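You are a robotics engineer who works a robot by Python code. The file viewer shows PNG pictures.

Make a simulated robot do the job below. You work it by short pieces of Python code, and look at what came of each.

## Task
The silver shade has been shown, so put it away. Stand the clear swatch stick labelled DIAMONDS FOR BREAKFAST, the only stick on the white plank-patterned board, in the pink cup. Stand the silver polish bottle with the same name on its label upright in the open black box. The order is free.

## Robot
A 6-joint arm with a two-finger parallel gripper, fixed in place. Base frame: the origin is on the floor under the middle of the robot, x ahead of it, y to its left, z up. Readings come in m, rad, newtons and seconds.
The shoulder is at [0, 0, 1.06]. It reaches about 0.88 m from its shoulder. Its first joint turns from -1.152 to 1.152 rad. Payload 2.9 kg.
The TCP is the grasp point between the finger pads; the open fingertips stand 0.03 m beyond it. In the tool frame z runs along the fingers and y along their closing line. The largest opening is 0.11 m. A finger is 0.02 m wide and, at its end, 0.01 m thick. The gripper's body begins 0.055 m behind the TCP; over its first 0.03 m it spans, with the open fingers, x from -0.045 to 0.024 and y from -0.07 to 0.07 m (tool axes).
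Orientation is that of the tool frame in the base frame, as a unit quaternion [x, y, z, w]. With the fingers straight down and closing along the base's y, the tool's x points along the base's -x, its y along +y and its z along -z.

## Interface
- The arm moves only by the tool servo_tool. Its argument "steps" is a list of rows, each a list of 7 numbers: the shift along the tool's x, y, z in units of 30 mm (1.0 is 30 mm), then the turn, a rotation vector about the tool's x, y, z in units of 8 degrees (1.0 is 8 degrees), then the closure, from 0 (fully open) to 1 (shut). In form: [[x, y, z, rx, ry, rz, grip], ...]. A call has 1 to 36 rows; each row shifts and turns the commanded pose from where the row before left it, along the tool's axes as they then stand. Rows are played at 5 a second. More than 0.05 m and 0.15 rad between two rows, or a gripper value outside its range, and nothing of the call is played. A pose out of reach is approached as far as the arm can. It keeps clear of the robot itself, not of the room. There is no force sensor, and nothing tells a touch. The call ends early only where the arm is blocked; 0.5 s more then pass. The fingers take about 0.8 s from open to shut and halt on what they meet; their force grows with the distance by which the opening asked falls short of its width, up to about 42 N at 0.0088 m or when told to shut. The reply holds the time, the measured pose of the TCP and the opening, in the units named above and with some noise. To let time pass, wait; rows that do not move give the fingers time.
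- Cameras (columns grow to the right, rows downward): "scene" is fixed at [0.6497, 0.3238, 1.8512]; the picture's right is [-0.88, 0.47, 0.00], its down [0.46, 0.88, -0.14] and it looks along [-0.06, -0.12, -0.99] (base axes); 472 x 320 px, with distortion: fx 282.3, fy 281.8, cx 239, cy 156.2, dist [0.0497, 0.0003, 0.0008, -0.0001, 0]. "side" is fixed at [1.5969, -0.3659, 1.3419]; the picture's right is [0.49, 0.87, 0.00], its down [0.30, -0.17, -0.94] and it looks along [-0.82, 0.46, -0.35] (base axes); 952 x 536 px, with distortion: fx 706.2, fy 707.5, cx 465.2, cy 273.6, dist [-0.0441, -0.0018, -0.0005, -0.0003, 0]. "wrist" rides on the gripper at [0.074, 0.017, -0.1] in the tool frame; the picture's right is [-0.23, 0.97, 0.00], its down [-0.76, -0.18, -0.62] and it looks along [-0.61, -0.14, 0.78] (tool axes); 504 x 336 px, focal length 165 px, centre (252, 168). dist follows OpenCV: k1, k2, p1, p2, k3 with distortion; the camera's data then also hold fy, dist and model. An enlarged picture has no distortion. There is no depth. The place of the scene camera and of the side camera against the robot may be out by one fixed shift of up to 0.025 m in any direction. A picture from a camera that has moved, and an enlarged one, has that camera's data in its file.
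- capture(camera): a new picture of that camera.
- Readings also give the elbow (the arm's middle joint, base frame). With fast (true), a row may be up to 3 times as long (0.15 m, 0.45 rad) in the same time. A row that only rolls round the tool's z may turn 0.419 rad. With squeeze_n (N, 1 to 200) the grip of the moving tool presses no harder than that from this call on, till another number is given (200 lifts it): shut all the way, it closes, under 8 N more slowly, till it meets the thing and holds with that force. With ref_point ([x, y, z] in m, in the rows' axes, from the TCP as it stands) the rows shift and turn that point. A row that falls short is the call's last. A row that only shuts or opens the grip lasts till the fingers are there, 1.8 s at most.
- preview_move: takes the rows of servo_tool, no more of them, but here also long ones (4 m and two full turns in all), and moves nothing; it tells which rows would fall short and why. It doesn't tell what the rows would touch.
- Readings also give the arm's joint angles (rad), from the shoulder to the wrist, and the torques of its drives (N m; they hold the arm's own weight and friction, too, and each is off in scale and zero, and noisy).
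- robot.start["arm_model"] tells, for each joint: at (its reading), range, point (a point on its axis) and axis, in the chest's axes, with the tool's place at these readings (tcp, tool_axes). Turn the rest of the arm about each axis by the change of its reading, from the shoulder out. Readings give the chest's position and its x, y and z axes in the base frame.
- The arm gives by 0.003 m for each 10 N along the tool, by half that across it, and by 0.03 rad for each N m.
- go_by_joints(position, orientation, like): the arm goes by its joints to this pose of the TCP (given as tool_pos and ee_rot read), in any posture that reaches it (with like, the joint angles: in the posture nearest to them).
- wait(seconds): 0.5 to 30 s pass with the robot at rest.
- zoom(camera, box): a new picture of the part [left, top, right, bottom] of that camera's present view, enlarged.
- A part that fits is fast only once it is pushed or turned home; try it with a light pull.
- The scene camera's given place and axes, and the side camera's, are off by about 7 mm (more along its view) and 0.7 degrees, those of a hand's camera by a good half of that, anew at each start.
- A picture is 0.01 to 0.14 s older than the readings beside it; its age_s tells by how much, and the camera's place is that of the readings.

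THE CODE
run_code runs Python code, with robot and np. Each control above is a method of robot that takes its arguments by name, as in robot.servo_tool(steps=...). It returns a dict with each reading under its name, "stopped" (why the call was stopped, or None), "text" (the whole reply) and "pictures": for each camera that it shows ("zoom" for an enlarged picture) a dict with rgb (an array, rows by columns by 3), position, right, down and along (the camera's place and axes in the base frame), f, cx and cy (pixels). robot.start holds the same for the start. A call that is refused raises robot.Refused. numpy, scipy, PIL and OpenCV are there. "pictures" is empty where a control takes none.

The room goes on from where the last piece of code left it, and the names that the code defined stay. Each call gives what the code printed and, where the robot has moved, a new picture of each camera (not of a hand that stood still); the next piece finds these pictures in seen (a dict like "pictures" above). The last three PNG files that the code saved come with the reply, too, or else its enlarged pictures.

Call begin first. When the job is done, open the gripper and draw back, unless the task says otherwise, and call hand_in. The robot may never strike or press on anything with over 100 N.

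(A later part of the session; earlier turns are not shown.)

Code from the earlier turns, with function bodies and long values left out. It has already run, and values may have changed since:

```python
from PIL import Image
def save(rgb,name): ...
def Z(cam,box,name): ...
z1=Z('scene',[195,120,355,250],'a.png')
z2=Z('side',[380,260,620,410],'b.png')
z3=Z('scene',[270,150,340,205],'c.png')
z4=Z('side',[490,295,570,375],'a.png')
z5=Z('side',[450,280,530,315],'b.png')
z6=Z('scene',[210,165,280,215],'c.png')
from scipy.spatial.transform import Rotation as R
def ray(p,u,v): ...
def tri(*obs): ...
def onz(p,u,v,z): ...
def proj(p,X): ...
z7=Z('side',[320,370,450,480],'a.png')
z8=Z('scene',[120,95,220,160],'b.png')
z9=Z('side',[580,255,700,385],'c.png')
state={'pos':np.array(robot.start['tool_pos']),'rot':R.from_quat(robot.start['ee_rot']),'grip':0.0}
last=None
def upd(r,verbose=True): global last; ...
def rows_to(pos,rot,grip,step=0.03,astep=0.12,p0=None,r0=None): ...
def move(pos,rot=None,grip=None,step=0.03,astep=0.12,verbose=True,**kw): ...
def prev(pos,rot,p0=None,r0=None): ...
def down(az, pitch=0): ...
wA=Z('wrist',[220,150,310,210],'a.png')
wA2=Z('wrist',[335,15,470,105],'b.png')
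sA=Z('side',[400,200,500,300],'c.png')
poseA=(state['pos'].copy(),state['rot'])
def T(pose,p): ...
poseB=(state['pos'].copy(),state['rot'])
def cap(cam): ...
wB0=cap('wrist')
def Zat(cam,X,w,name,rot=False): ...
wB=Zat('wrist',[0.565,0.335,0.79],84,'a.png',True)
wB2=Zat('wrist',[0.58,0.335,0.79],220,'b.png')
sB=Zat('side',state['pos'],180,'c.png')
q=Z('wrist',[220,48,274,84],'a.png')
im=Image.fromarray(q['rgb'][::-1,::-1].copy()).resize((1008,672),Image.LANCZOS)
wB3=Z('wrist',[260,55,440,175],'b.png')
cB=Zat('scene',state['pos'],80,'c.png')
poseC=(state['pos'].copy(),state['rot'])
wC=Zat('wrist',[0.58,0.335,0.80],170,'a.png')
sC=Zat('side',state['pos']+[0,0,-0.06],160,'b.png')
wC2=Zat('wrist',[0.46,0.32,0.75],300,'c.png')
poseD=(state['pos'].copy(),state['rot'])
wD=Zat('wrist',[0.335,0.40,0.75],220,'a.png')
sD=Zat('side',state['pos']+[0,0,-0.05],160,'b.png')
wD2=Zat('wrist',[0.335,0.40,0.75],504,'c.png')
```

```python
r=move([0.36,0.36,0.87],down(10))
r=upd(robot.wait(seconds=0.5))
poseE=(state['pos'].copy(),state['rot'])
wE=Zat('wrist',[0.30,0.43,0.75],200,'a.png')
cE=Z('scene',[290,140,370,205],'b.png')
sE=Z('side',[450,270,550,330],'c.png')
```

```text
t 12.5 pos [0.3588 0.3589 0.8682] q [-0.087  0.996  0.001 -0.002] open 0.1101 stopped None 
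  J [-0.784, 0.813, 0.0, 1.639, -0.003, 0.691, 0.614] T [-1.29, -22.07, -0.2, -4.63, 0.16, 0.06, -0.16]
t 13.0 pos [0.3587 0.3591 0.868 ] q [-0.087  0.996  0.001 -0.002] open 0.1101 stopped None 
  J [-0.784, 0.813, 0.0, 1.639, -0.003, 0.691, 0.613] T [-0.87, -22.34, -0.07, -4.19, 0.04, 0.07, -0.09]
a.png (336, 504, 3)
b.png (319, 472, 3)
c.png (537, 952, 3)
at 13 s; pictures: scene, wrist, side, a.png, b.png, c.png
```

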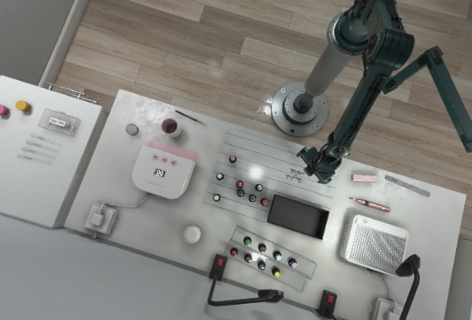

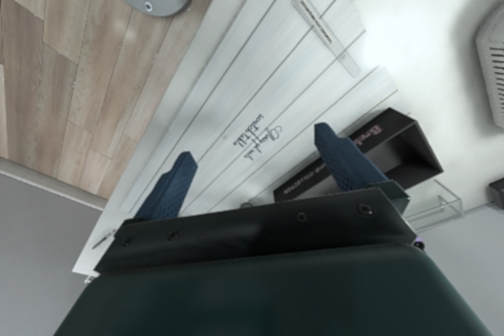

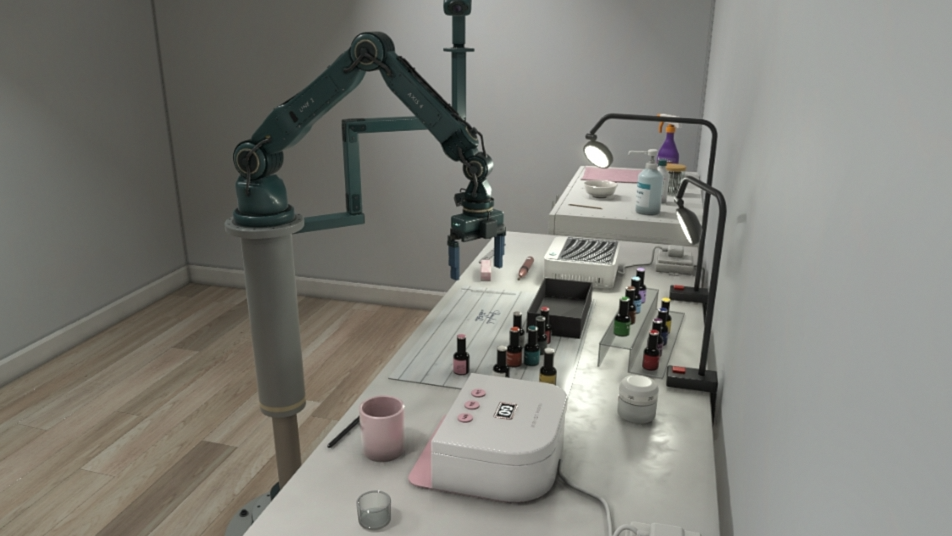

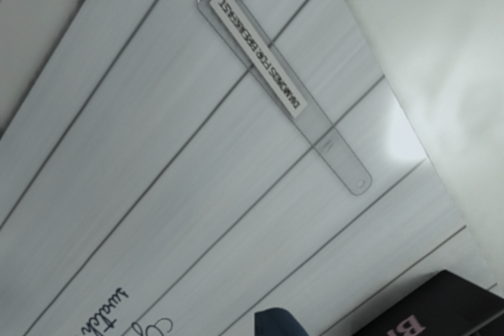

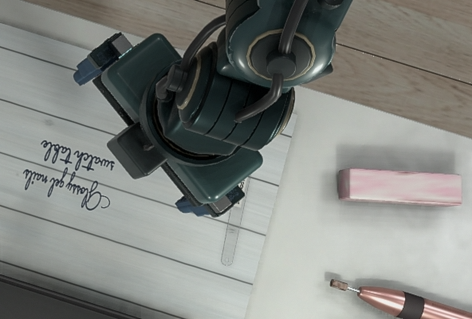

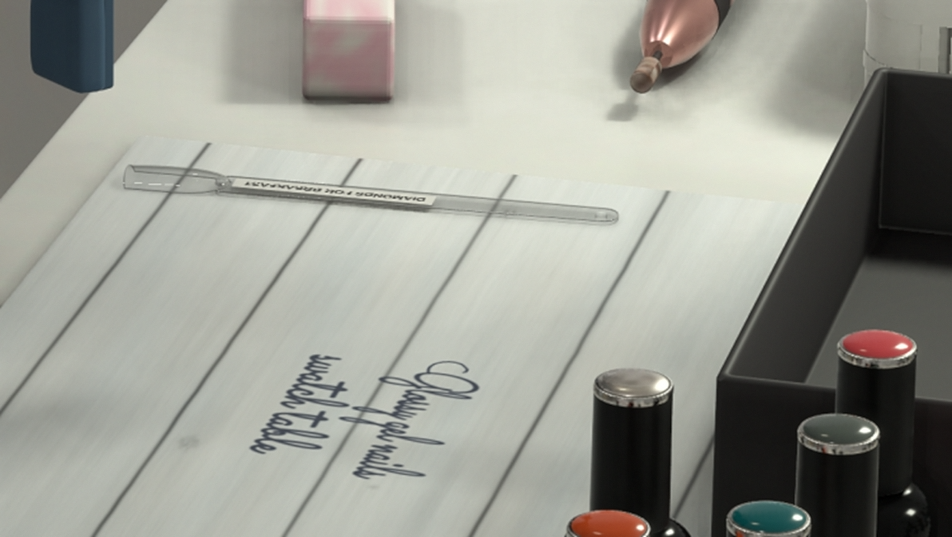

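```python
from scipy.optimize import least_squares
for p in [z1,z3,z6,z8,cB,cE]: p['cam']='scene'
for p in [z2,z4,z5,z7,z9,sA,sB,sC,sD,sE]: p['cam']='side'
for p in [wA,wA2,wB,wB2,wB3,wC,wC2,wD,wD2,wE]: p['cam']='wrist'
OBS={
'silver':[(z4,391,122),(z6,329,138),(wA,287,238),(wB2,305,206),(cB,214,224),(sB,541,503),(wC,287,147),(sC,460,357),(sE,633,384)],
'orange':[(z4,373,227),(z6,203,120),(wA,70,295),(wB2,135,213),(wC,116,213),(sC,444,451)],
'teal':[(z4,492,220),(z6,209,177),(wB2,174,251),(cB,104,258),(wC,176,265),(sC,550,445)],
'grey':[(z4,545,154),(z6,286,212),(wB2,265,258),(cB,175,291),(wC,285,254),(sC,596,387)],
'red':[(z4,574,91),(z6,365,236),(wB2,344,259),(wB3,27,219),(sB,685,481),(wC,396,232),(sC,622,331)],
'b1':[(z2,572,186),(z1,236,183),(wB3,114,123),(sB,592,497),(cB,311,268),(sC,517,351)],
'b2':[(z2,767,208),(z1,218,251),(wB3,32,236),(sC,838,387),(wC,463,296)],
'b3':[(z2,637,64),(z1,370,224),(wB3,443,145),(sB,685,318),(sC,622,148)],
'b4':[(z2,806,80),(z1,352,294),(wB3,281,235),(sB,939,342),(sC,906,174)],
'BC':[(z2,340,92),(z1,404,107),(wD2,352,17),(sD,357,301),(z3,450,75),(sE,133,140),(cE,297,113)],
'l3':[(wE,384,75),(sE,515,175),(cE,265,236)],
'hole':[(wD,380,229),(wE,361,183),(cE,226,262),(sE,608,216)],
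'lab1':[(wD,378,160),(wE,301,112),(sE,433,202)],
'lab0':[(wD,379,40),(sE,232,184)],
'knot':[(wD,59,176),(sE,188,441),(z3,158,87),(sC,165,395),(sD,392,502)],
's':[(wD,179,184),(wE,119,289),(sE,313,356),(wA2,92,288)],
'cup':[(z7,462,179),(z8,232,153)],
}
FING=[(sA,poseA,(0,0.055,0.03),518,345),(sC,poseC,(0,0.055,0.03),512,181),(sD,poseD,(0,0.055,0.03),505,227),
(sA,poseA,(0,-0.064,0.03),418,456),(sC,poseC,(0,-0.064,0.03),433,316),(sD,poseD,(0,-0.064,0.03),438,339),(sB,poseB,(0,-0.064,0.03),554,460),
(cB,poseB,(-0.01,0.055,0.03),307,203),(cB,poseB,(-0.01,-0.055,0.03),121,228),
(wC,poseC,(0.01,-0.055,0.03),103,229),(wC,poseC,(-0.01,-0.055,0.03),129,277),(wC,poseC,(0.01,0.055,0.03),471,150),(wC,poseC,(-0.01,0.055,0.03),474,208),
(wD,poseD,(0.01,-0.055,0.03),97,219),(wD,poseD,(-0.01,-0.055,0.03),116,255),(wD,poseD,(0.01,0.055,0.03),381,155),(wD,poseD,(-0.01,0.055,0.03),381,200)]
CAL={'scene':np.zeros(6),'side':np.zeros(6),'wrist':np.zeros(6)}
def cor(p,cal=None):
    c=(cal or CAL)[p['cam']]
    M=np.array([p['right'],p['down'],p['along']]).T
    M2=M@R.from_rotvec(c[3:]).as_matrix()
    q=dict(p); q['position']=p['position']+M@c[:3]; q['right'],q['down'],q['along']=M2.T
    return q
def BA():
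    names=list(OBS)
    x0=np.concatenate([np.zeros(18)]+[tri(*OBS[n])[0] for n in names])
    def un(x): return {'scene':x[:6],'side':x[6:12],'wrist':x[12:18]}
    def res(x,show=False):
        cal=un(x);out=[]
        for i,n in enumerate(names):
            X=x[18+3*i:21+3*i];es=[]
            for p,u,v in OBS[n]:
                q=cor(p,cal);dist=(X-q['position'])@q['along']
                e=(proj(q,X)-[u,v])/q['f']*dist
                out+=list(e/(0.0006+1.0*dist/q['f']));es.append(round(np.linalg.norm(e)*1000,1))
            if show: print(n,X,es)
        for p,pose,pt,u,v in FING:
            q=cor(p,cal);X=T(pose,pt);dist=(X-q['position'])@q['along']
            e=(proj(q,X)-[u,v])/q['f']*dist; out+=list(e/0.001)
            if show: print(p['cam'],pt,e*1000)
        out+=list(x[0:3]/0.02)+list(x[3:6]/0.012)+list(x[6:9]/0.02)+list(x[9:12]/0.012)+list(x[12:15]/0.004)+list(x[15:18]/0.008)
        return np.array(out)
    s=least_squares(res,x0,loss='soft_l1',x_scale=0.01)
    res(s.x,True); CAL.update(un(s.x)); print(CAL)
    return {n:s.x[18+3*i:21+3*i] for i,n in enumerate(names)}
P=BA()
```

```text
silver [0.5534 0.3375 0.8212] [np.float64(0.4), np.float64(1.1), np.float64(0.3), np.float64(0.7), np.float64(1.0), np.float64(0.1), np.float64(0.2), np.float64(0.0), np.float64(0.3)]
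orange [0.6124 0.2935 0.8212] [np.float64(0.1), np.float64(0.5), np.float64(0.2), np.float64(0.5), np.float64(0.1), np.float64(0.1)]
teal [0.6244 0.3242 0.8214] [np.float64(0.2), np.float64(0.3), np.float64(0.3), np.float64(0.5), np.float64(0.4), np.float64(0.0)]
grey [0.5947 0.362  0.8215] [np.float64(0.0), np.float64(0.5), np.float64(0.7), np.float64(0.6), np.float64(0.7), np.float64(0.2)]
red [0.5609 0.3955 0.8214] [np.float64(0.1), np.float64(0.3), np.float64(1.0), np.float64(1.2), np.float64(0.5), np.float64(1.1), np.float64(0.1)]
b1 [0.5101 0.3896 0.7964] [np.float64(0.4), np.float64(3.9), np.float64(0.4), np.float64(0.3), np.float64(0.4), np.float64(0.2)]
b2 [0.5857 0.4663 0.7954] [np.float64(1.3), np.float64(1.5), np.float64(0.7), np.float64(0.5), np.float64(1.2)]
b3 [0.3621 0.5365 0.7949] [np.float64(1.1), np.float64(0.1), np.float64(0.9), np.float64(0.4), np.float64(0.3)]
b4 [0.4381 0.613  0.7951] [np.float64(0.2), np.float64(0.2), np.float64(0.1), np.float64(0.4), np.float64(0.5)]
BC [0.2096 0.4052 0.7486] [np.float64(0.6), np.float64(5.3), np.float64(0.8), np.float64(0.3), np.float64(0.5), np.float64(0.5), np.float64(0.4)]
l3 [0.2828 0.4789 0.7496] [np.float64(0.2), np.float64(0.1), np.float64(0.6)]
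hole [0.3212 0.4824 0.7503] [np.float64(0.8), np.float64(1.0), np.float64(0.6), np.float64(0.8)]
lab1 [0.2925 0.4479 0.7515] [np.float64(0.2), np.float64(0.1), np.float64(0.2)]
lab0 [0.2557 0.4087 0.7511] [np.float64(0.0), np.float64(0.0)]
knot [0.393  0.3188 0.75  ] [np.float64(0.4), np.float64(0.1), np.float64(0.5), np.float64(0.1), np.float64(0.1)]
s [0.3623 0.3714 0.7499] [np.float64(1.2), np.float64(0.9), np.float64(0.4), np.float64(0.3)]
cup [ 0.7479 -0.0227  0.8209] [np.float64(0.2), np.float64(0.6)]
side (0, 0.055, 0.03) [-1.2784 -0.2077]
side (0, 0.055, 0.03) [0.1066 1.2746]
side (0, 0.055, 0.03) [0.1254 0.0851]
side (0, -0.064, 0.03) [-0.5848 -0.4599]
side (0, -0.064, 0.03) [-0.1466  1.5275]
side (0, -0.064, 0.03) [ 0.4595 -0.0343]
side (0, -0.064, 0.03) [ 1.8337 -1.2554]
scene (-0.01, 0.055, 0.03) [-1.7074  0.9903]
scene (-0.01, -0.055, 0.03) [-0.186   0.4901]
wrist (0.01, -0.055, 0.03) [-0.1582 -0.9491]
wrist (-0.01, -0.055, 0.03) [ 0.3438 -0.4814]
wrist (0.01, 0.055, 0.03) [-0.9473 -0.3721]
wrist (-0.01, 0.055, 0.03) [-1.8165  0.6418]
wrist (0.01, -0.055, 0.03) [ 0.4713 -0.6683]
wrist (-0.01, -0.055, 0.03) [1.4919 0.2849]
wrist (0.01, 0.055, 0.03) [0.3379 0.5183]
wrist (-0.01, 0.055, 0.03) [0.4458 1.5883]
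{'scene': array([ 0.0046,  0.0114, -0.0166,  0.0167,  0.0099, -0.009 ]), 'side': array([ 0.0089, -0.0165,  0.0075,  0.0021, -0.0048, -0.0034]), 'wrist': array([ 0.0022, -0.0022,  0.0018,  0.0007, -0.0055,  0.0016])}
at 13 s; pictures: none, as the robot has not moved
```

```python
def Zat(cam,X,w,name,rot=False):
    p=cap(cam); p['cam']=cam; u,v=proj(cor(p),X); H,W=p['rgb'].shape[:2]; h=w*H/W
    l=min(max(u-w/2,0),W-w); t=min(max(v-h/2,0),H-h)
    q=Z(cam,[int(l),int(t),int(l+w),int(t+h)],name)
    if rot: save(q['rgb'][::-1,::-1],name)
    q['pose']=(state['pos'].copy(),state['rot']); q['cam']=cam
    return q
Rb=down(45,18)
gp=np.array([0.5534,0.3375,0.808])-Rb.apply([0,0,0.018])
print(gp)
box_c=(P['b1']+P['b2']+P['b3']+P['b4'])/4
print(box_c)
print(prev(gp+[0,0,0.06],Rb))
print(prev([box_c[0]-0.004,box_c[1]-0.004,0.90],Rb))
r=move([0.42,0.35,0.91],down(25,8),grip=0.55)
r=move(gp+[0,0,0.06],Rb)
r=move(gp+[0,0,0.045],Rb,step=0.01)
wF=Zat('wrist',P['silver'],150,'a.png')
sF=Zat('side',P['silver'],160,'b.png')
print(proj(cor(wF),P['silver']),proj(cor(sF),P['silver']))
```

```text
[0.5495 0.3336 0.8251]
[0.474  0.5013 0.7955]
every row is in reach
every row is in reach
t 14.2 pos [0.4216 0.351  0.9093] q [-0.215  0.974  0.013  0.07 ] open 0.0493 stopped None 
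  J [-0.717, 0.766, 0.0, 1.571, 0.058, 0.668, 0.244] T [-1.14, -23.42, 0.33, -4.64, 0.17, -0.06, 0.02]
t 15.7 pos [0.5491 0.3347 0.8869] q [-0.378  0.913  0.057  0.142] open 0.0493 stopped None 
  J [-0.511, 0.965, 0.0, 1.264, -0.099, 0.613, -0.206] T [-1.23, -26.77, 0.14, -5.74, 0.07, -0.18, 0.04]
t 16.6 pos [0.5483 0.3337 0.8688] q [-0.378  0.912  0.061  0.145] open 0.0493 stopped None 
  J [-0.51, 0.991, 0.0, 1.276, -0.103, 0.565, -0.208] T [-1.1, -25.42, -0.03, -5.6, 0.07, -0.16, -0.02]
a.png (336, 504, 3)
b.png (537, 952, 3)
[255.1654 169.5271] [477.582  270.9359]
at 17 s; pictures: scene, wrist, side, a.png, b.png
```

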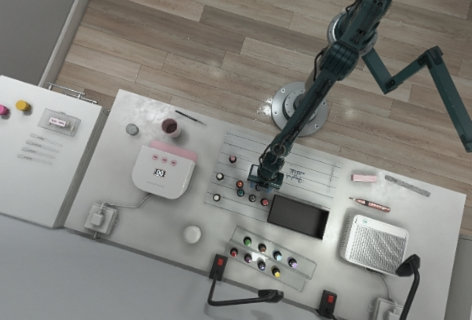

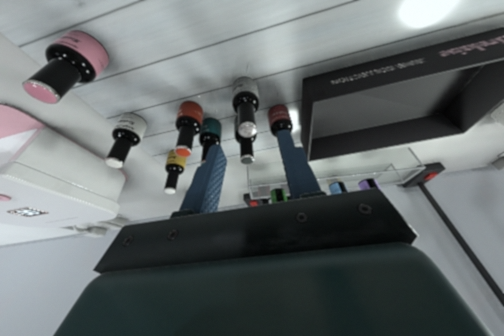

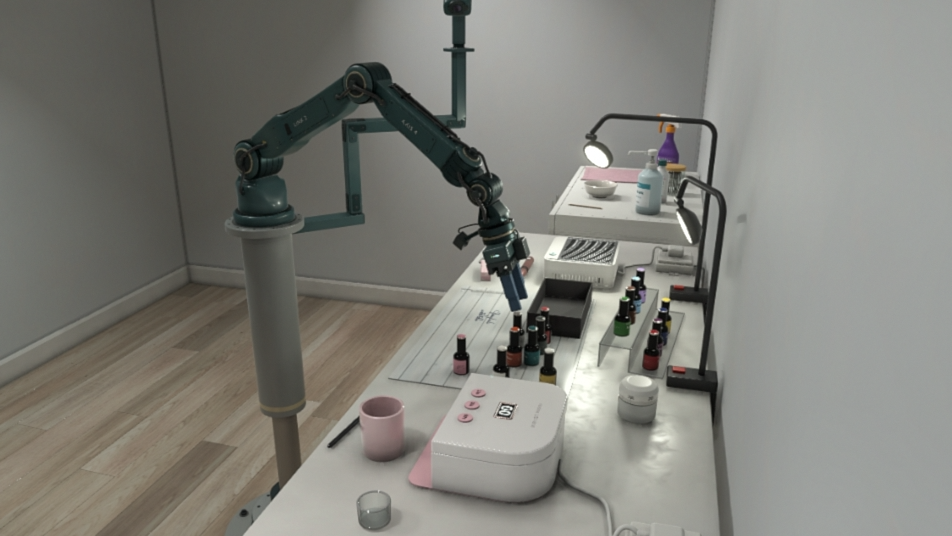

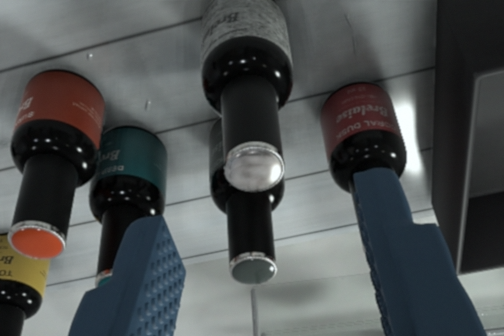

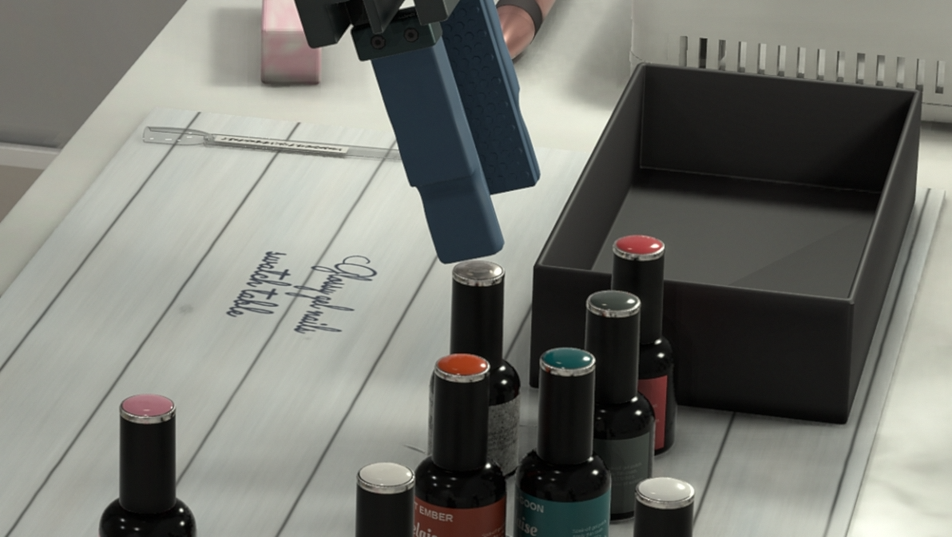

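```python
r=move(gp,Rb,step=0.01)
wG=Zat('wrist',P['silver']+[0,0,-0.015],150,'a.png')
sG=Zat('side',P['silver']+[0,0,-0.02],160,'b.png')
print(proj(cor(wG),P['silver']),proj(cor(sG),P['silver']))
```

```text
t 18.1 pos [0.5499 0.3329 0.8244] q [-0.378  0.912  0.061  0.145] open 0.0493 stopped None 
  J [-0.506, 1.07, 0.0, 1.264, -0.099, 0.499, -0.218] T [-1.04, -26.05, -0.05, -4.86, 0.0, -0.24, -0.12]
a.png (336, 504, 3)
b.png (537, 952, 3)
[259.0058 219.0606] [477.5754 214.5157]
at 18 s; pictures: scene, wrist, side, a.png, b.png
```

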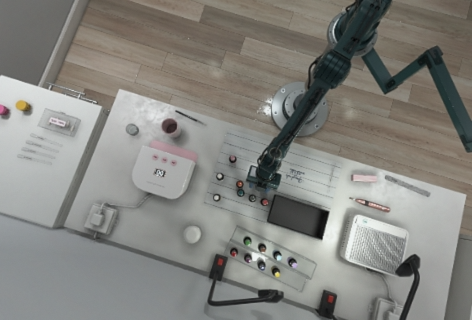

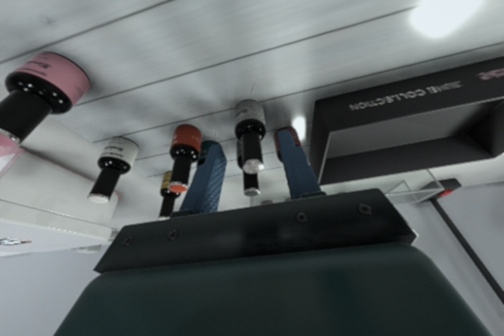

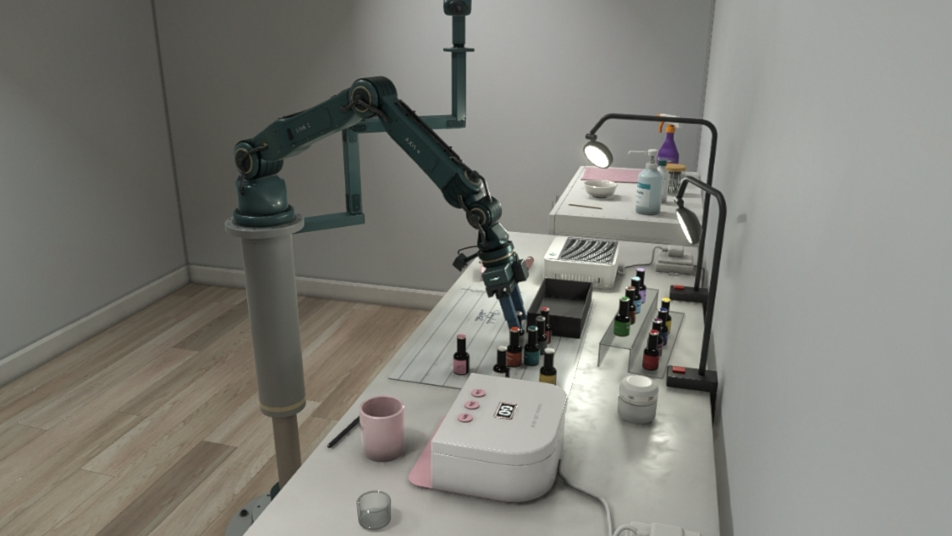

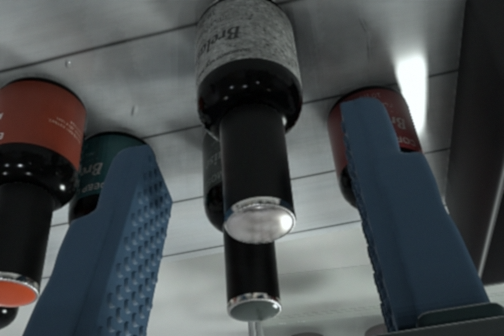

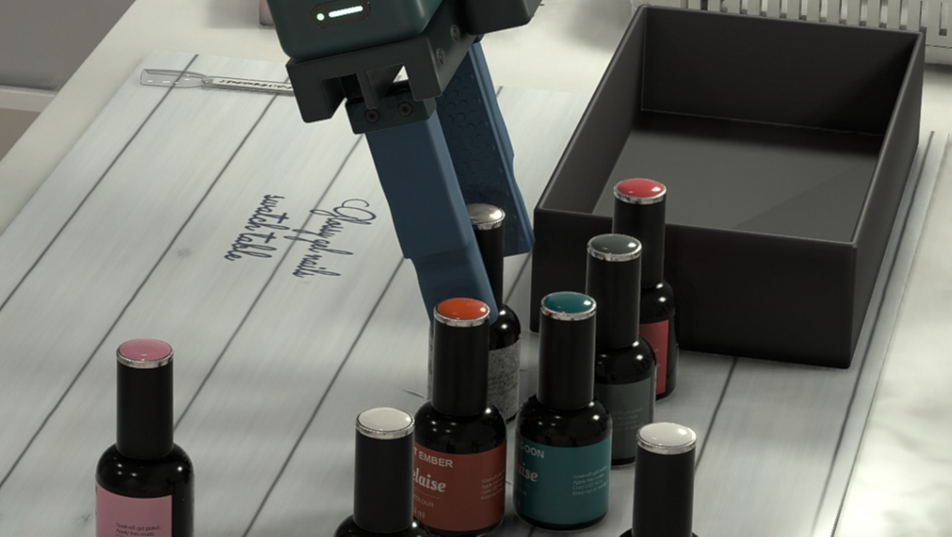

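```python
def grip(g,n=4,**kw):
    state['grip']=g
    return upd(robot.servo_tool(steps=[[0,0,0,0,0,0,g]]*n,**kw))
r=grip(0.78,3,squeeze_n=16)
r=grip(1.0,6,squeeze_n=16)
zgrasp=state['pos'][2]; rotgrasp=state['rot']; bottle_off=np.array([0.5534,0.3375,0.75])-state['pos']
r=move(gp+[0,0,0.02],Rb,step=0.006)
wH=Zat('wrist',P['silver']+[0,0,-0.0],170,'a.png')
sH=Zat('side',P['silver']+[0,0,-0.02],160,'b.png')
```

```text
t 20.6 pos [0.5498 0.3329 0.8242] q [-0.378  0.912  0.062  0.147] open 0.0281 stopped None 
  J [-0.506, 1.07, 0.0, 1.264, -0.099, 0.497, -0.218] T [-0.41, -26.02, 0.09, -5.15, -0.01, -0.14, -0.09]
t 22.6 pos [0.5498 0.3329 0.8242] q [-0.379  0.912  0.062  0.146] open 0.0169 stopped None 
  J [-0.506, 1.072, 0.0, 1.264, -0.099, 0.497, -0.218] T [-0.71, -26.13, 0.01, -5.1, -0.03, -0.14, -0.08]
t 23.8 pos [0.5489 0.3334 0.846 ] q [-0.379  0.913  0.059  0.141] open 0.0169 stopped None 
  J [-0.511, 1.031, 0.0, 1.265, -0.096, 0.543, -0.215] T [-0.94, -26.37, 0.39, -5.5, 0.01, -0.15, -0.03]
a.png (336, 504, 3)
b.png (537, 952, 3)
at 24 s; pictures: scene, wrist, side, a.png, b.png
```

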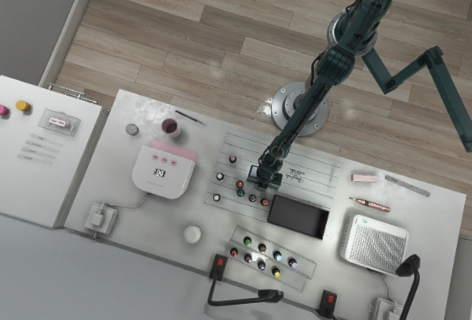

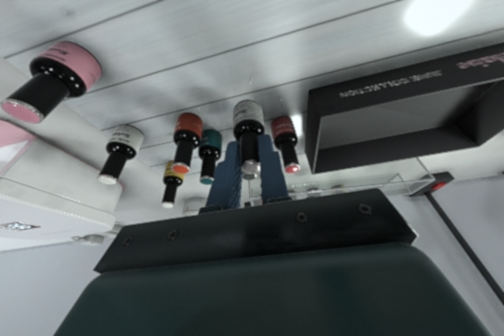

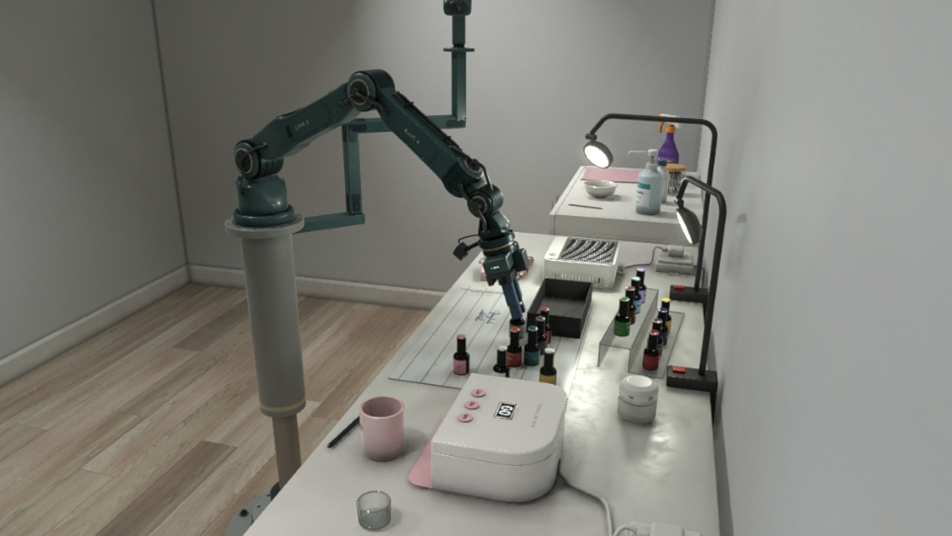

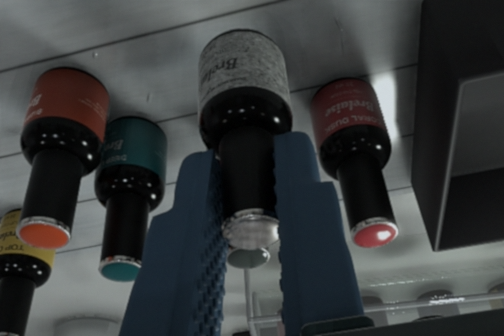

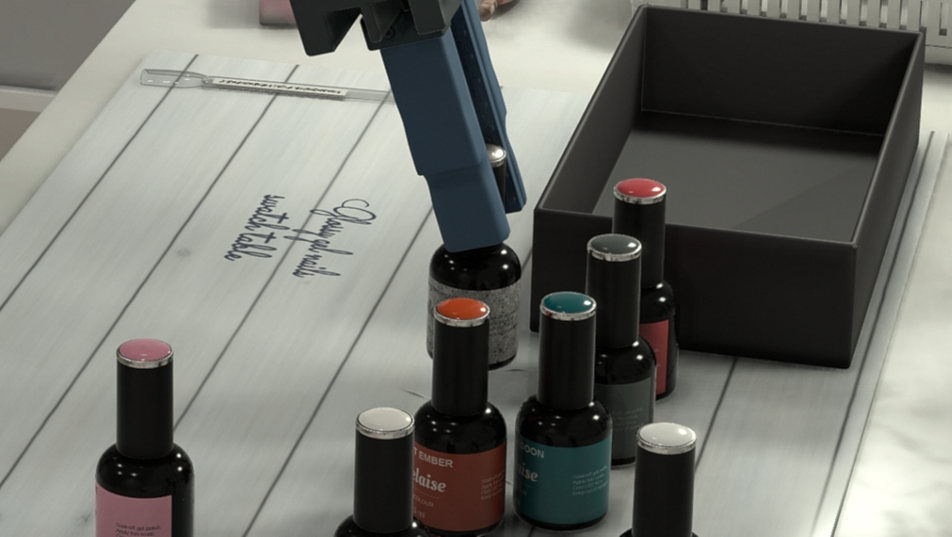

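```python
s0=dict(robot.start['pictures']['side'],cam='side'); c0=dict(robot.start['pictures']['scene'],cam='scene')
print('lamp heads',tri((cor(s0),598,153),(cor(c0),408,265)),tri((cor(s0),688,225),(cor(c0),268,295)))
r=move(gp+[0,0,0.10],Rb,step=0.015)
bp=np.array([box_c[0]-0.003,box_c[1]-0.003,0.752])-bottle_off
print(bp)
r=move(bp+[0,0,0.095],Rb,step=0.02)
r=move(bp+[0,0,0.05],Rb,step=0.012)
wI=Zat('wrist',[box_c[0],box_c[1],0.77],330,'a.png')
sI=Zat('side',[box_c[0],box_c[1],0.81],160,'b.png')
```

```text
lamp heads (array([0.3195, 0.7036, 1.0579]), [0.0003, 0.0003]) (array([0.693 , 0.6201, 0.9924]), [0.0015, 0.0015])
t 25.3 pos [0.5502 0.3333 0.9231] q [-0.379  0.912  0.061  0.146] open 0.0169 stopped None 
  J [-0.508, 0.902, 0.0, 1.258, -0.11, 0.672, -0.197] T [-0.68, -26.42, -0.16, -6.44, -0.09, -0.19, 0.0]
[0.4674 0.4937 0.8262]
t 27.8 pos [0.4679 0.4966 0.9234] q [-0.375  0.913  0.06   0.146] open 0.0169 stopped None 
  J [-0.82, 1.018, 0.0, 1.023, 0.019, 0.785, 0.026] T [-0.73, -28.28, 0.39, -5.82, 0.03, -0.2, -0.04]
t 29.0 pos [0.4671 0.492  0.876 ] q [-0.379  0.912  0.061  0.145] open 0.0169 stopped None 
  J [-0.815, 1.072, 0.0, 1.059, 0.012, 0.693, 0.019] T [-0.94, -27.41, -0.14, -5.76, 0.1, -0.23, 0.02]
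a.png (336, 504, 3)
b.png (537, 952, 3)
at 29 s; pictures: scene, wrist, side, a.png, b.png
```

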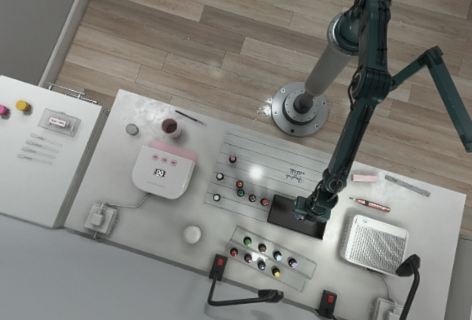

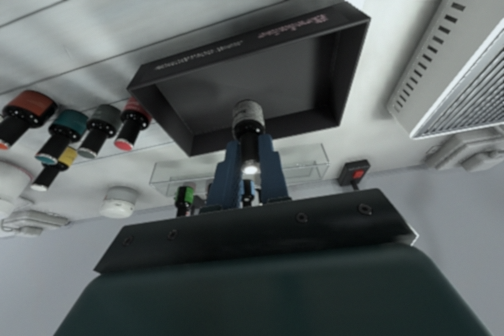

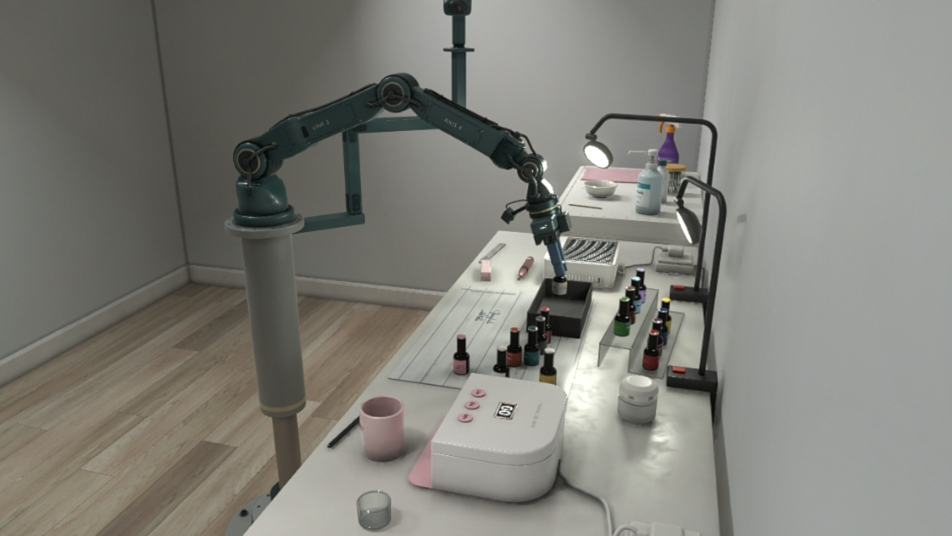

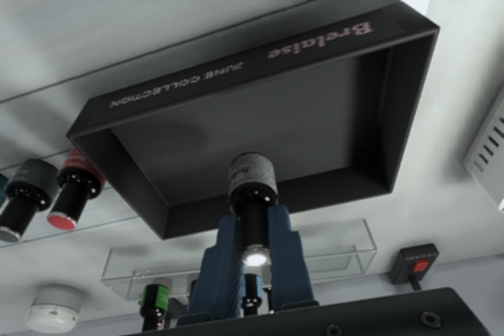

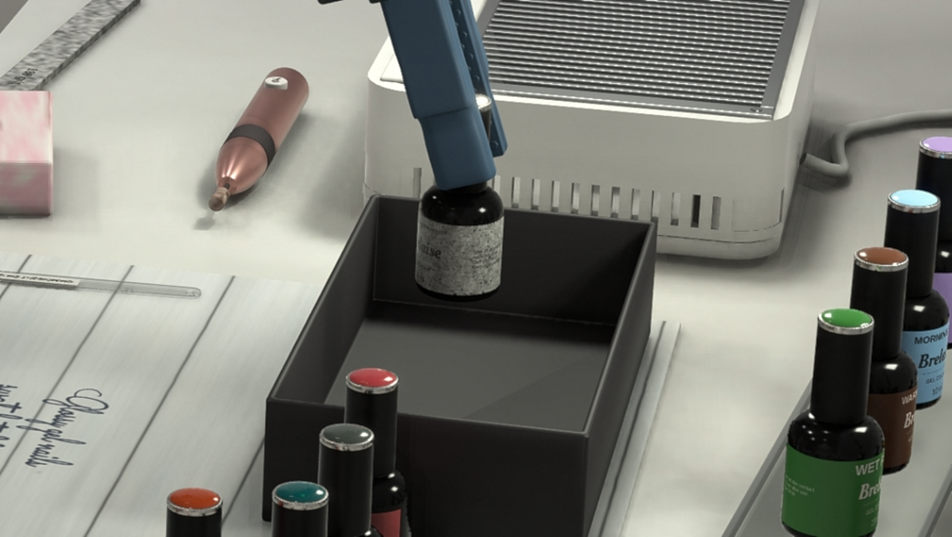

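```python
print(tri((cor(wI),381,164),(cor(sI),616,324)), tri((cor(wI),438,27),(cor(sI),373,195)),tri((cor(wI),392,193),(cor(sI),657,222)))
r=move(bp+[0,0,0.006],Rb,step=0.01)
sJ=Zat('side',[box_c[0],box_c[1],0.785],160,'b.png')
print(proj(cor(sJ),state['pos']+bottle_off))
```

```text
(array([0.4331, 0.6062, 0.7582]), [0.0063, 0.0063]) (array([0.3632, 0.5357, 0.7955]), [0.0002, 0.0002]) (array([0.4382, 0.6131, 0.795 ]), [0.0003, 0.0003])
t 30.6 pos [0.4684 0.491  0.8328] q [-0.379  0.913  0.058  0.143] open 0.0169 stopped None 
  J [-0.813, 1.15, 0.0, 1.045, 0.012, 0.637, 0.017] T [-1.12, -27.19, 0.25, -5.99, 0.19, -0.12, -0.11]
b.png (537, 952, 3)
[457.0585 339.5229]
at 31 s; pictures: scene, wrist, side, b.png
```

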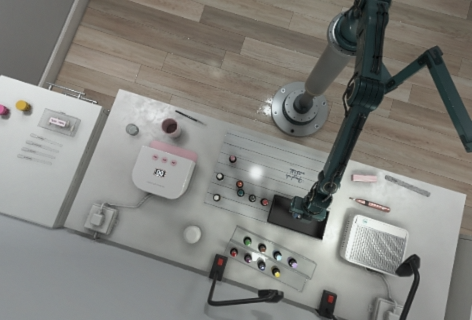

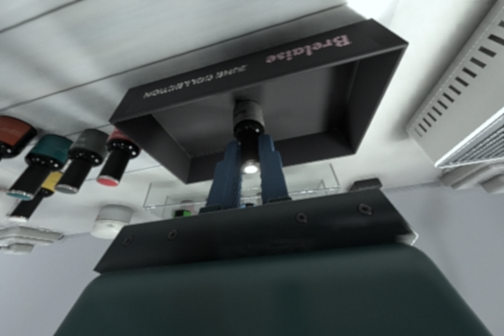

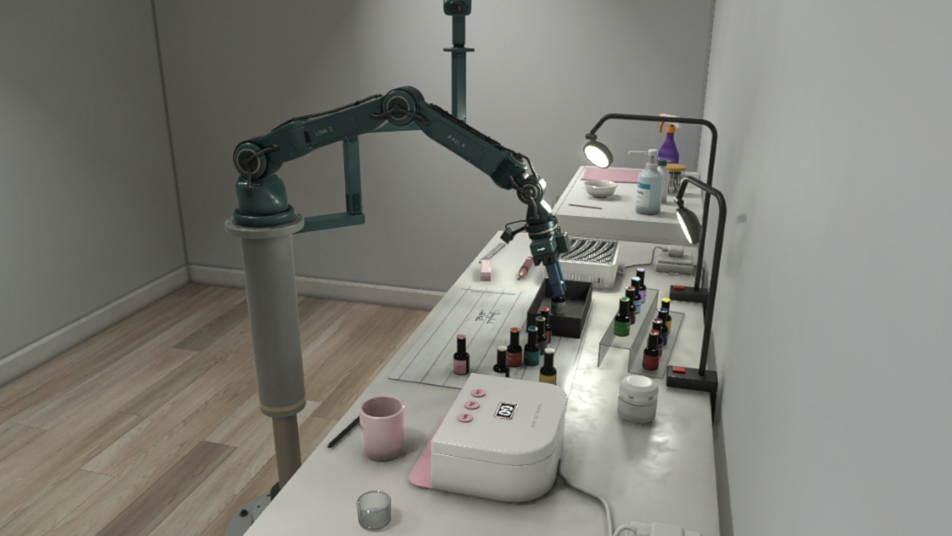

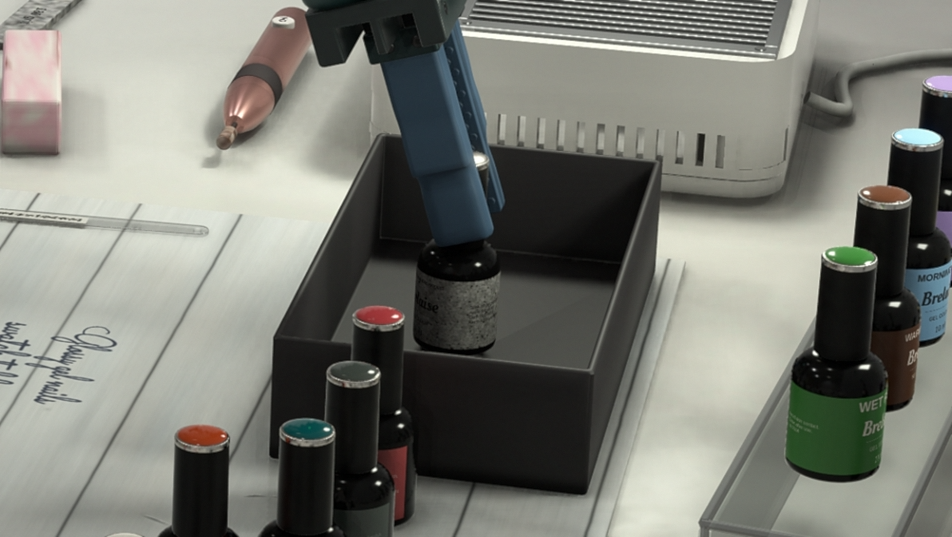

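```python
def rel(d,n=1,**kw):
    d=state['rot'].inv().apply(np.array(d,float))/n/0.03
    return upd(robot.servo_tool(steps=[[float(d[0]),float(d[1]),float(d[2]),0,0,0,state['grip']]]*n+[[0,0,0,0,0,0,state['grip']]],**kw))
r=rel([0,0,-0.003])
for i in range(3):
    r=rel([0,0,-0.0015])
sJ2=Zat('side',[box_c[0],box_c[1],0.785],160,'b.png')
```

```text
t 31.2 pos [0.4665 0.4913 0.8297] q [-0.38   0.912  0.057  0.141] open 0.0169 stopped None 
  J [-0.817, 1.155, 0.0, 1.045, 0.014, 0.632, 0.017] T [-0.71, -28.0, 0.06, -5.85, 0.11, -0.2, -0.04]
t 31.6 pos [0.4666 0.4914 0.8293] q [-0.379  0.913  0.058  0.143] open 0.0169 stopped None 
  J [-0.815, 1.157, 0.0, 1.045, 0.014, 0.632, 0.017] T [-0.84, -24.81, 0.09, -5.15, 0.08, -0.2, -0.1]
t 32.1 pos [0.4667 0.4915 0.8293] q [-0.379  0.913  0.058  0.143] open 0.0169 stopped None 
  J [-0.817, 1.157, 0.0, 1.045, 0.014, 0.63, 0.017] T [-0.87, -24.23, 0.01, -5.41, 0.19, -0.13, -0.11]
t 32.6 pos [0.4666 0.4917 0.8292] q [-0.379  0.912  0.057  0.143] open 0.0169 stopped None 
  J [-0.817, 1.157, 0.0, 1.045, 0.017, 0.63, 0.019] T [-1.7, -21.82, -0.13, -3.43, -0.11, -0.2, -0.12]
b.png (537, 952, 3)
at 33 s; pictures: scene, wrist, side, b.png
```

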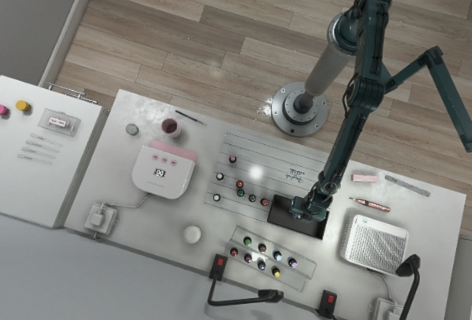

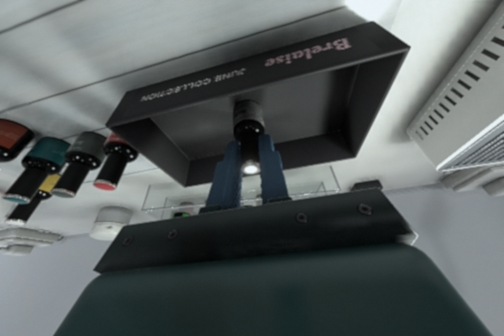

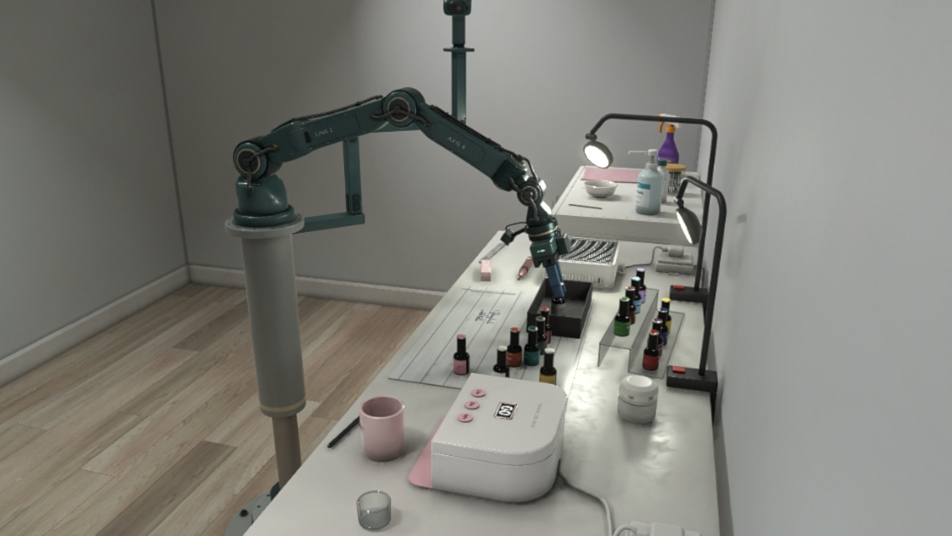

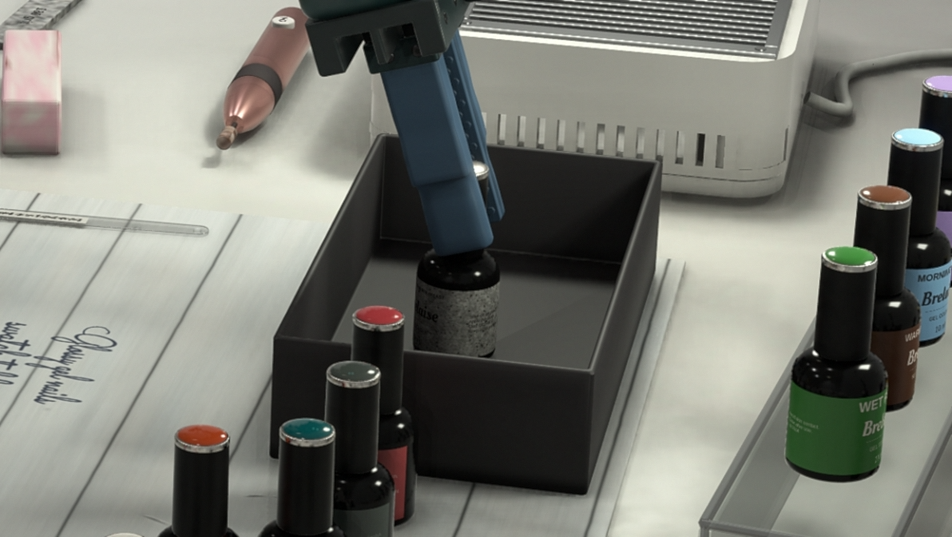

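```python
r=rel([0,0,0.003])
r=grip(0.80,3)
r=grip(0.62,3)
r=move(state['pos']+[0,0,0.08],Rb,step=0.012)
sK=Zat('side',[box_c[0],box_c[1],0.80],160,'b.png')
wK=Zat('wrist',[box_c[0],box_c[1],0.78],250,'a.png')
```

```text
t 33.1 pos [0.4677 0.4931 0.8285] q [-0.379  0.912  0.057  0.143] open 0.0169 stopped None 
  J [-0.819, 1.157, 0.0, 1.045, 0.017, 0.628, 0.019] T [-1.62, -24.77, 0.32, -5.1, -0.18, -0.04, -0.02]
t 34.8 pos [0.4658 0.4938 0.8282] q [-0.379  0.912  0.056  0.144] open 0.0225 stopped None 
  J [-0.82, 1.157, 0.0, 1.047, 0.021, 0.627, 0.017] T [-1.33, -26.95, 0.22, -5.58, 0.13, -0.1, -0.04]
t 35.8 pos [0.4658 0.4938 0.8281] q [-0.379  0.912  0.056  0.144] open 0.0414 stopped None 
  J [-0.82, 1.157, 0.0, 1.047, 0.021, 0.627, 0.017] T [-0.63, -27.33, -0.04, -5.46, 0.07, -0.15, -0.08]
t 37.9 pos [0.4655 0.4932 0.9085] q [-0.378  0.912  0.062  0.145] open 0.0414 stopped None 
  J [-0.817, 1.026, 0.0, 1.047, 0.007, 0.75, 0.024] T [-0.84, -27.42, 0.05, -5.73, -0.04, -0.17, -0.01]
b.png (537, 952, 3)
a.png (336, 504, 3)
at 38 s; pictures: scene, wrist, side, b.png, a.png
```

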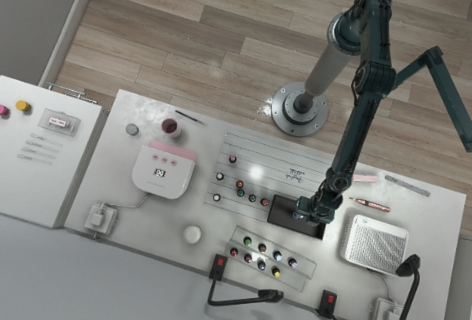

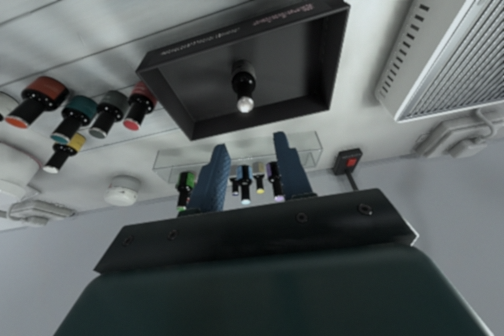

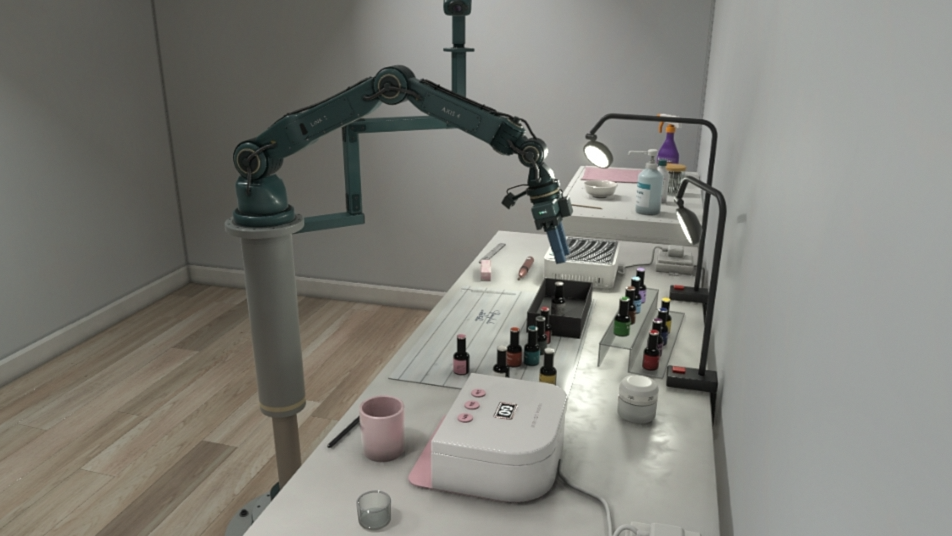

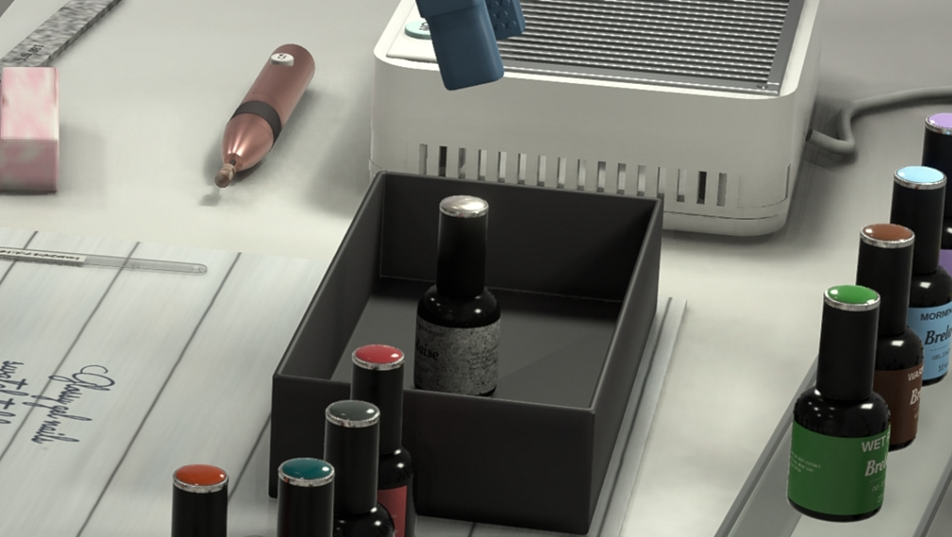

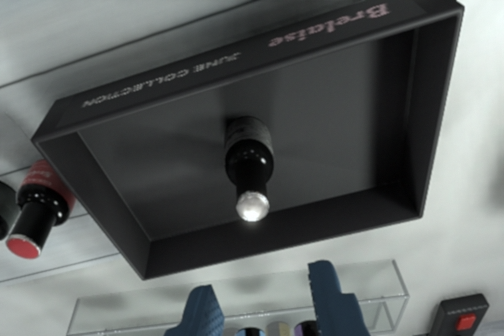

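```python
AM=robot.start['arm_model']; chest=np.array([0,0,1.06])
def FK(J,allp=False):
    Rt=R.identity(); t=np.zeros(3); pts=[]
    for i in range(7):
        a=np.array(AM['axis'][i]); p=np.array(AM['point'][i])
        pts.append(Rt.apply(p)+t+chest)
        if np.linalg.norm(a)<0.5: continue
        Ri=R.from_rotvec(a/np.linalg.norm(a)*(J[i]-AM['at'][i]))
        t=Rt.apply(p-Ri.apply(p))+t; Rt=Rt*Ri
    pos=Rt.apply(AM['tcp'])+t+chest; rot=Rt*R.from_matrix(np.array(AM['tool_axes']).T)
    return (pos,rot,pts) if allp else (pos,rot)
print(FK(last['joint angles'])[0],state['pos'])
idx=[0,1,3,4,5,6]; lo=np.array([AM['range'][i][0] for i in idx]); hi=np.array([AM['range'][i][1] for i in idx])
def full(x):
    J=np.zeros(7);J[idx]=x;return J
def IK(pos,rot,J0):
    def f(x):
        p,r=FK(full(x)); return np.concatenate([(p-pos),0.2*(r.inv()*rot).as_rotvec()])
    s=least_squares(f,np.clip(np.array(J0)[idx],lo+1e-3,hi-1e-3),bounds=(lo,hi))
    return full(s.x),np.linalg.norm(s.fun)
def relrot(phi,lean):
    # fingers toward azimuth phi, dipping by lean; tool x up
    return down(phi,90-lean)*R.from_euler('z',180,degrees=True)
print(relrot(0,20).as_matrix())
for phi in [-60,-45,-30,-15,0,15,30,45]:
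    rr=relrot(phi,20); pos=np.array([0.748,-0.023,0.85])-rr.apply([0,0,0.02])
    sols=[]
    for j5 in (-1,0,1):
      for j7 in (-2.5,2.5):
        for j6 in (-0.5,0.5):
            J,e=IK(pos,rr,[0,1,0,1.3,j5,j6,j7])
            if e<1e-3 and not any(np.abs(J-s).max()<0.02 for s in sols): sols.append(J)
    print(phi,[np.round(s,2) for s in sols])
cup1=Zat('side',P['cup']+[0,0,-0.02],160,'a.png'); cup2=Zat('scene',P['cup'],80,'b.png')
print(proj(cor(cup1),P['cup']),proj(cor(cup2),P['cup']))
```

```text
[0.4666 0.495  0.9094] [0.4655 0.4932 0.9085]
[[ 0.342   0.      0.9397]
 [ 0.     -1.      0.    ]
 [ 0.9397  0.     -0.342 ]]
-60 []
-45 [array([-0.28,  1.44,  0.  ,  0.79,  0.97, -0.01, -2.57])]
-30 [array([-0.21,  1.28,  0.  ,  1.17,  0.73, -0.32, -2.57])]
-15 [array([-0.1 ,  1.2 ,  0.  ,  1.35,  0.41, -0.57, -2.78])]
0 []
15 [array([ 0.19,  1.22,  0.  ,  1.32, -0.5 , -0.52,  2.71])]
30 [array([ 0.29,  1.31,  0.  ,  1.1 , -0.79, -0.25,  2.54])]
45 [array([ 0.36,  1.51,  0.  ,  0.63, -1.03,  0.08,  2.63])]
a.png (537, 952, 3)
b.png (319, 472, 3)
[477.8793 200.8326] [237.3885 162.2622]
at 38 s; pictures: a.png, b.png
```

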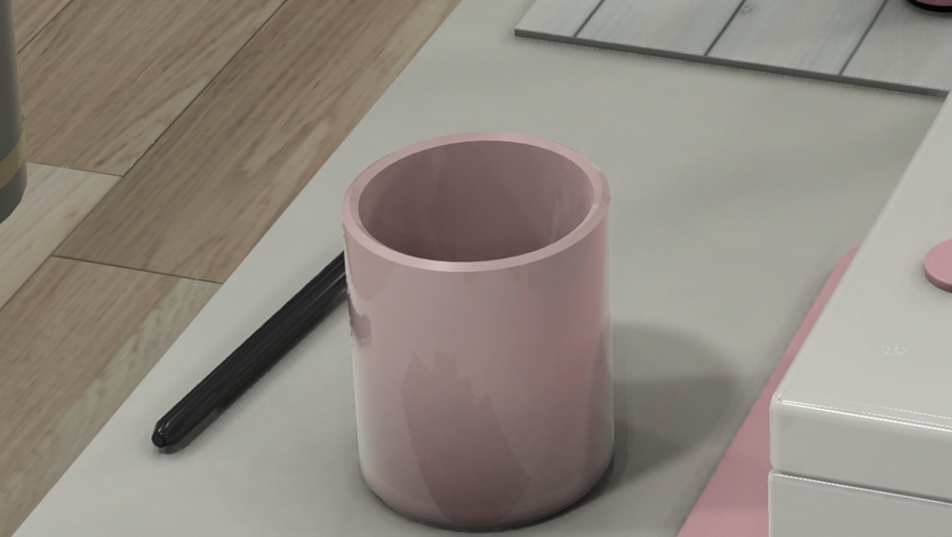

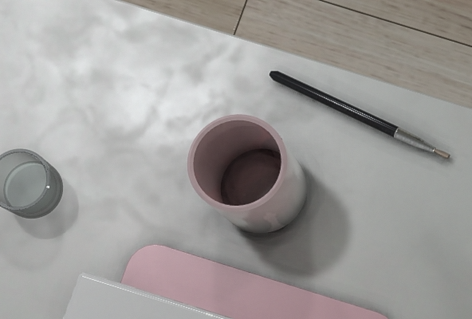

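```python
az=48.4; dv=np.array([np.cos(np.radians(az)),np.sin(np.radians(az)),0])
Rs=down(az)
sp=np.array([0.2648,0.4188,0.75])
r=move(sp+[0,0,0.16],Rs,grip=0.68)
r=move(sp+[0,0,0.06],Rs,step=0.02)
r=upd(robot.wait(seconds=0.5))
wL=Zat('wrist',sp+dv*0.02,200,'a.png')
sL=Zat('side',sp+dv*0.02+[0,0,0.01],110,'b.png')
for n in ['hole','lab1','lab0']: print(n,proj(cor(wL),P[n]),proj(cor(sL),P[n]))
```

```text
t 40.1 pos [0.2659 0.4167 0.9103] q [-0.408  0.913 -0.001 -0.001] open 0.0362 stopped None 
  J [-1.004, 0.71, 0.0, 1.681, -0.002, 0.752, 0.164] T [-0.4, -20.89, -0.27, -4.93, -0.01, 0.25, -0.08]
t 41.7 pos [0.2644 0.42   0.8093] q [-0.408  0.913 -0.001 -0.001] open 0.0362 stopped None 
  J [-1.009, 0.915, 0.0, 1.674, -0.002, 0.557, 0.168] T [-0.88, -22.7, 0.0, -4.04, 0.06, 0.05, -0.05]
t 42.2 pos [0.2644 0.42   0.8097] q [-0.408  0.913 -0.001 -0.001] open 0.0362 stopped None 
  J [-1.009, 0.913, 0.0, 1.674, -0.002, 0.557, 0.168] T [-0.64, -23.39, -0.06, -3.63, 0.11, 0.09, -0.07]
a.png (336, 504, 3)
b.png (537, 952, 3)
hole [280.0322 272.5111] [723.0086 323.7826]
lab1 [259.085  208.2977] [556.5797 307.8807]
lab0 [232.867   98.4347] [361.6949 290.8055]
at 42 s; pictures: scene, wrist, side, a.png, b.png
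```

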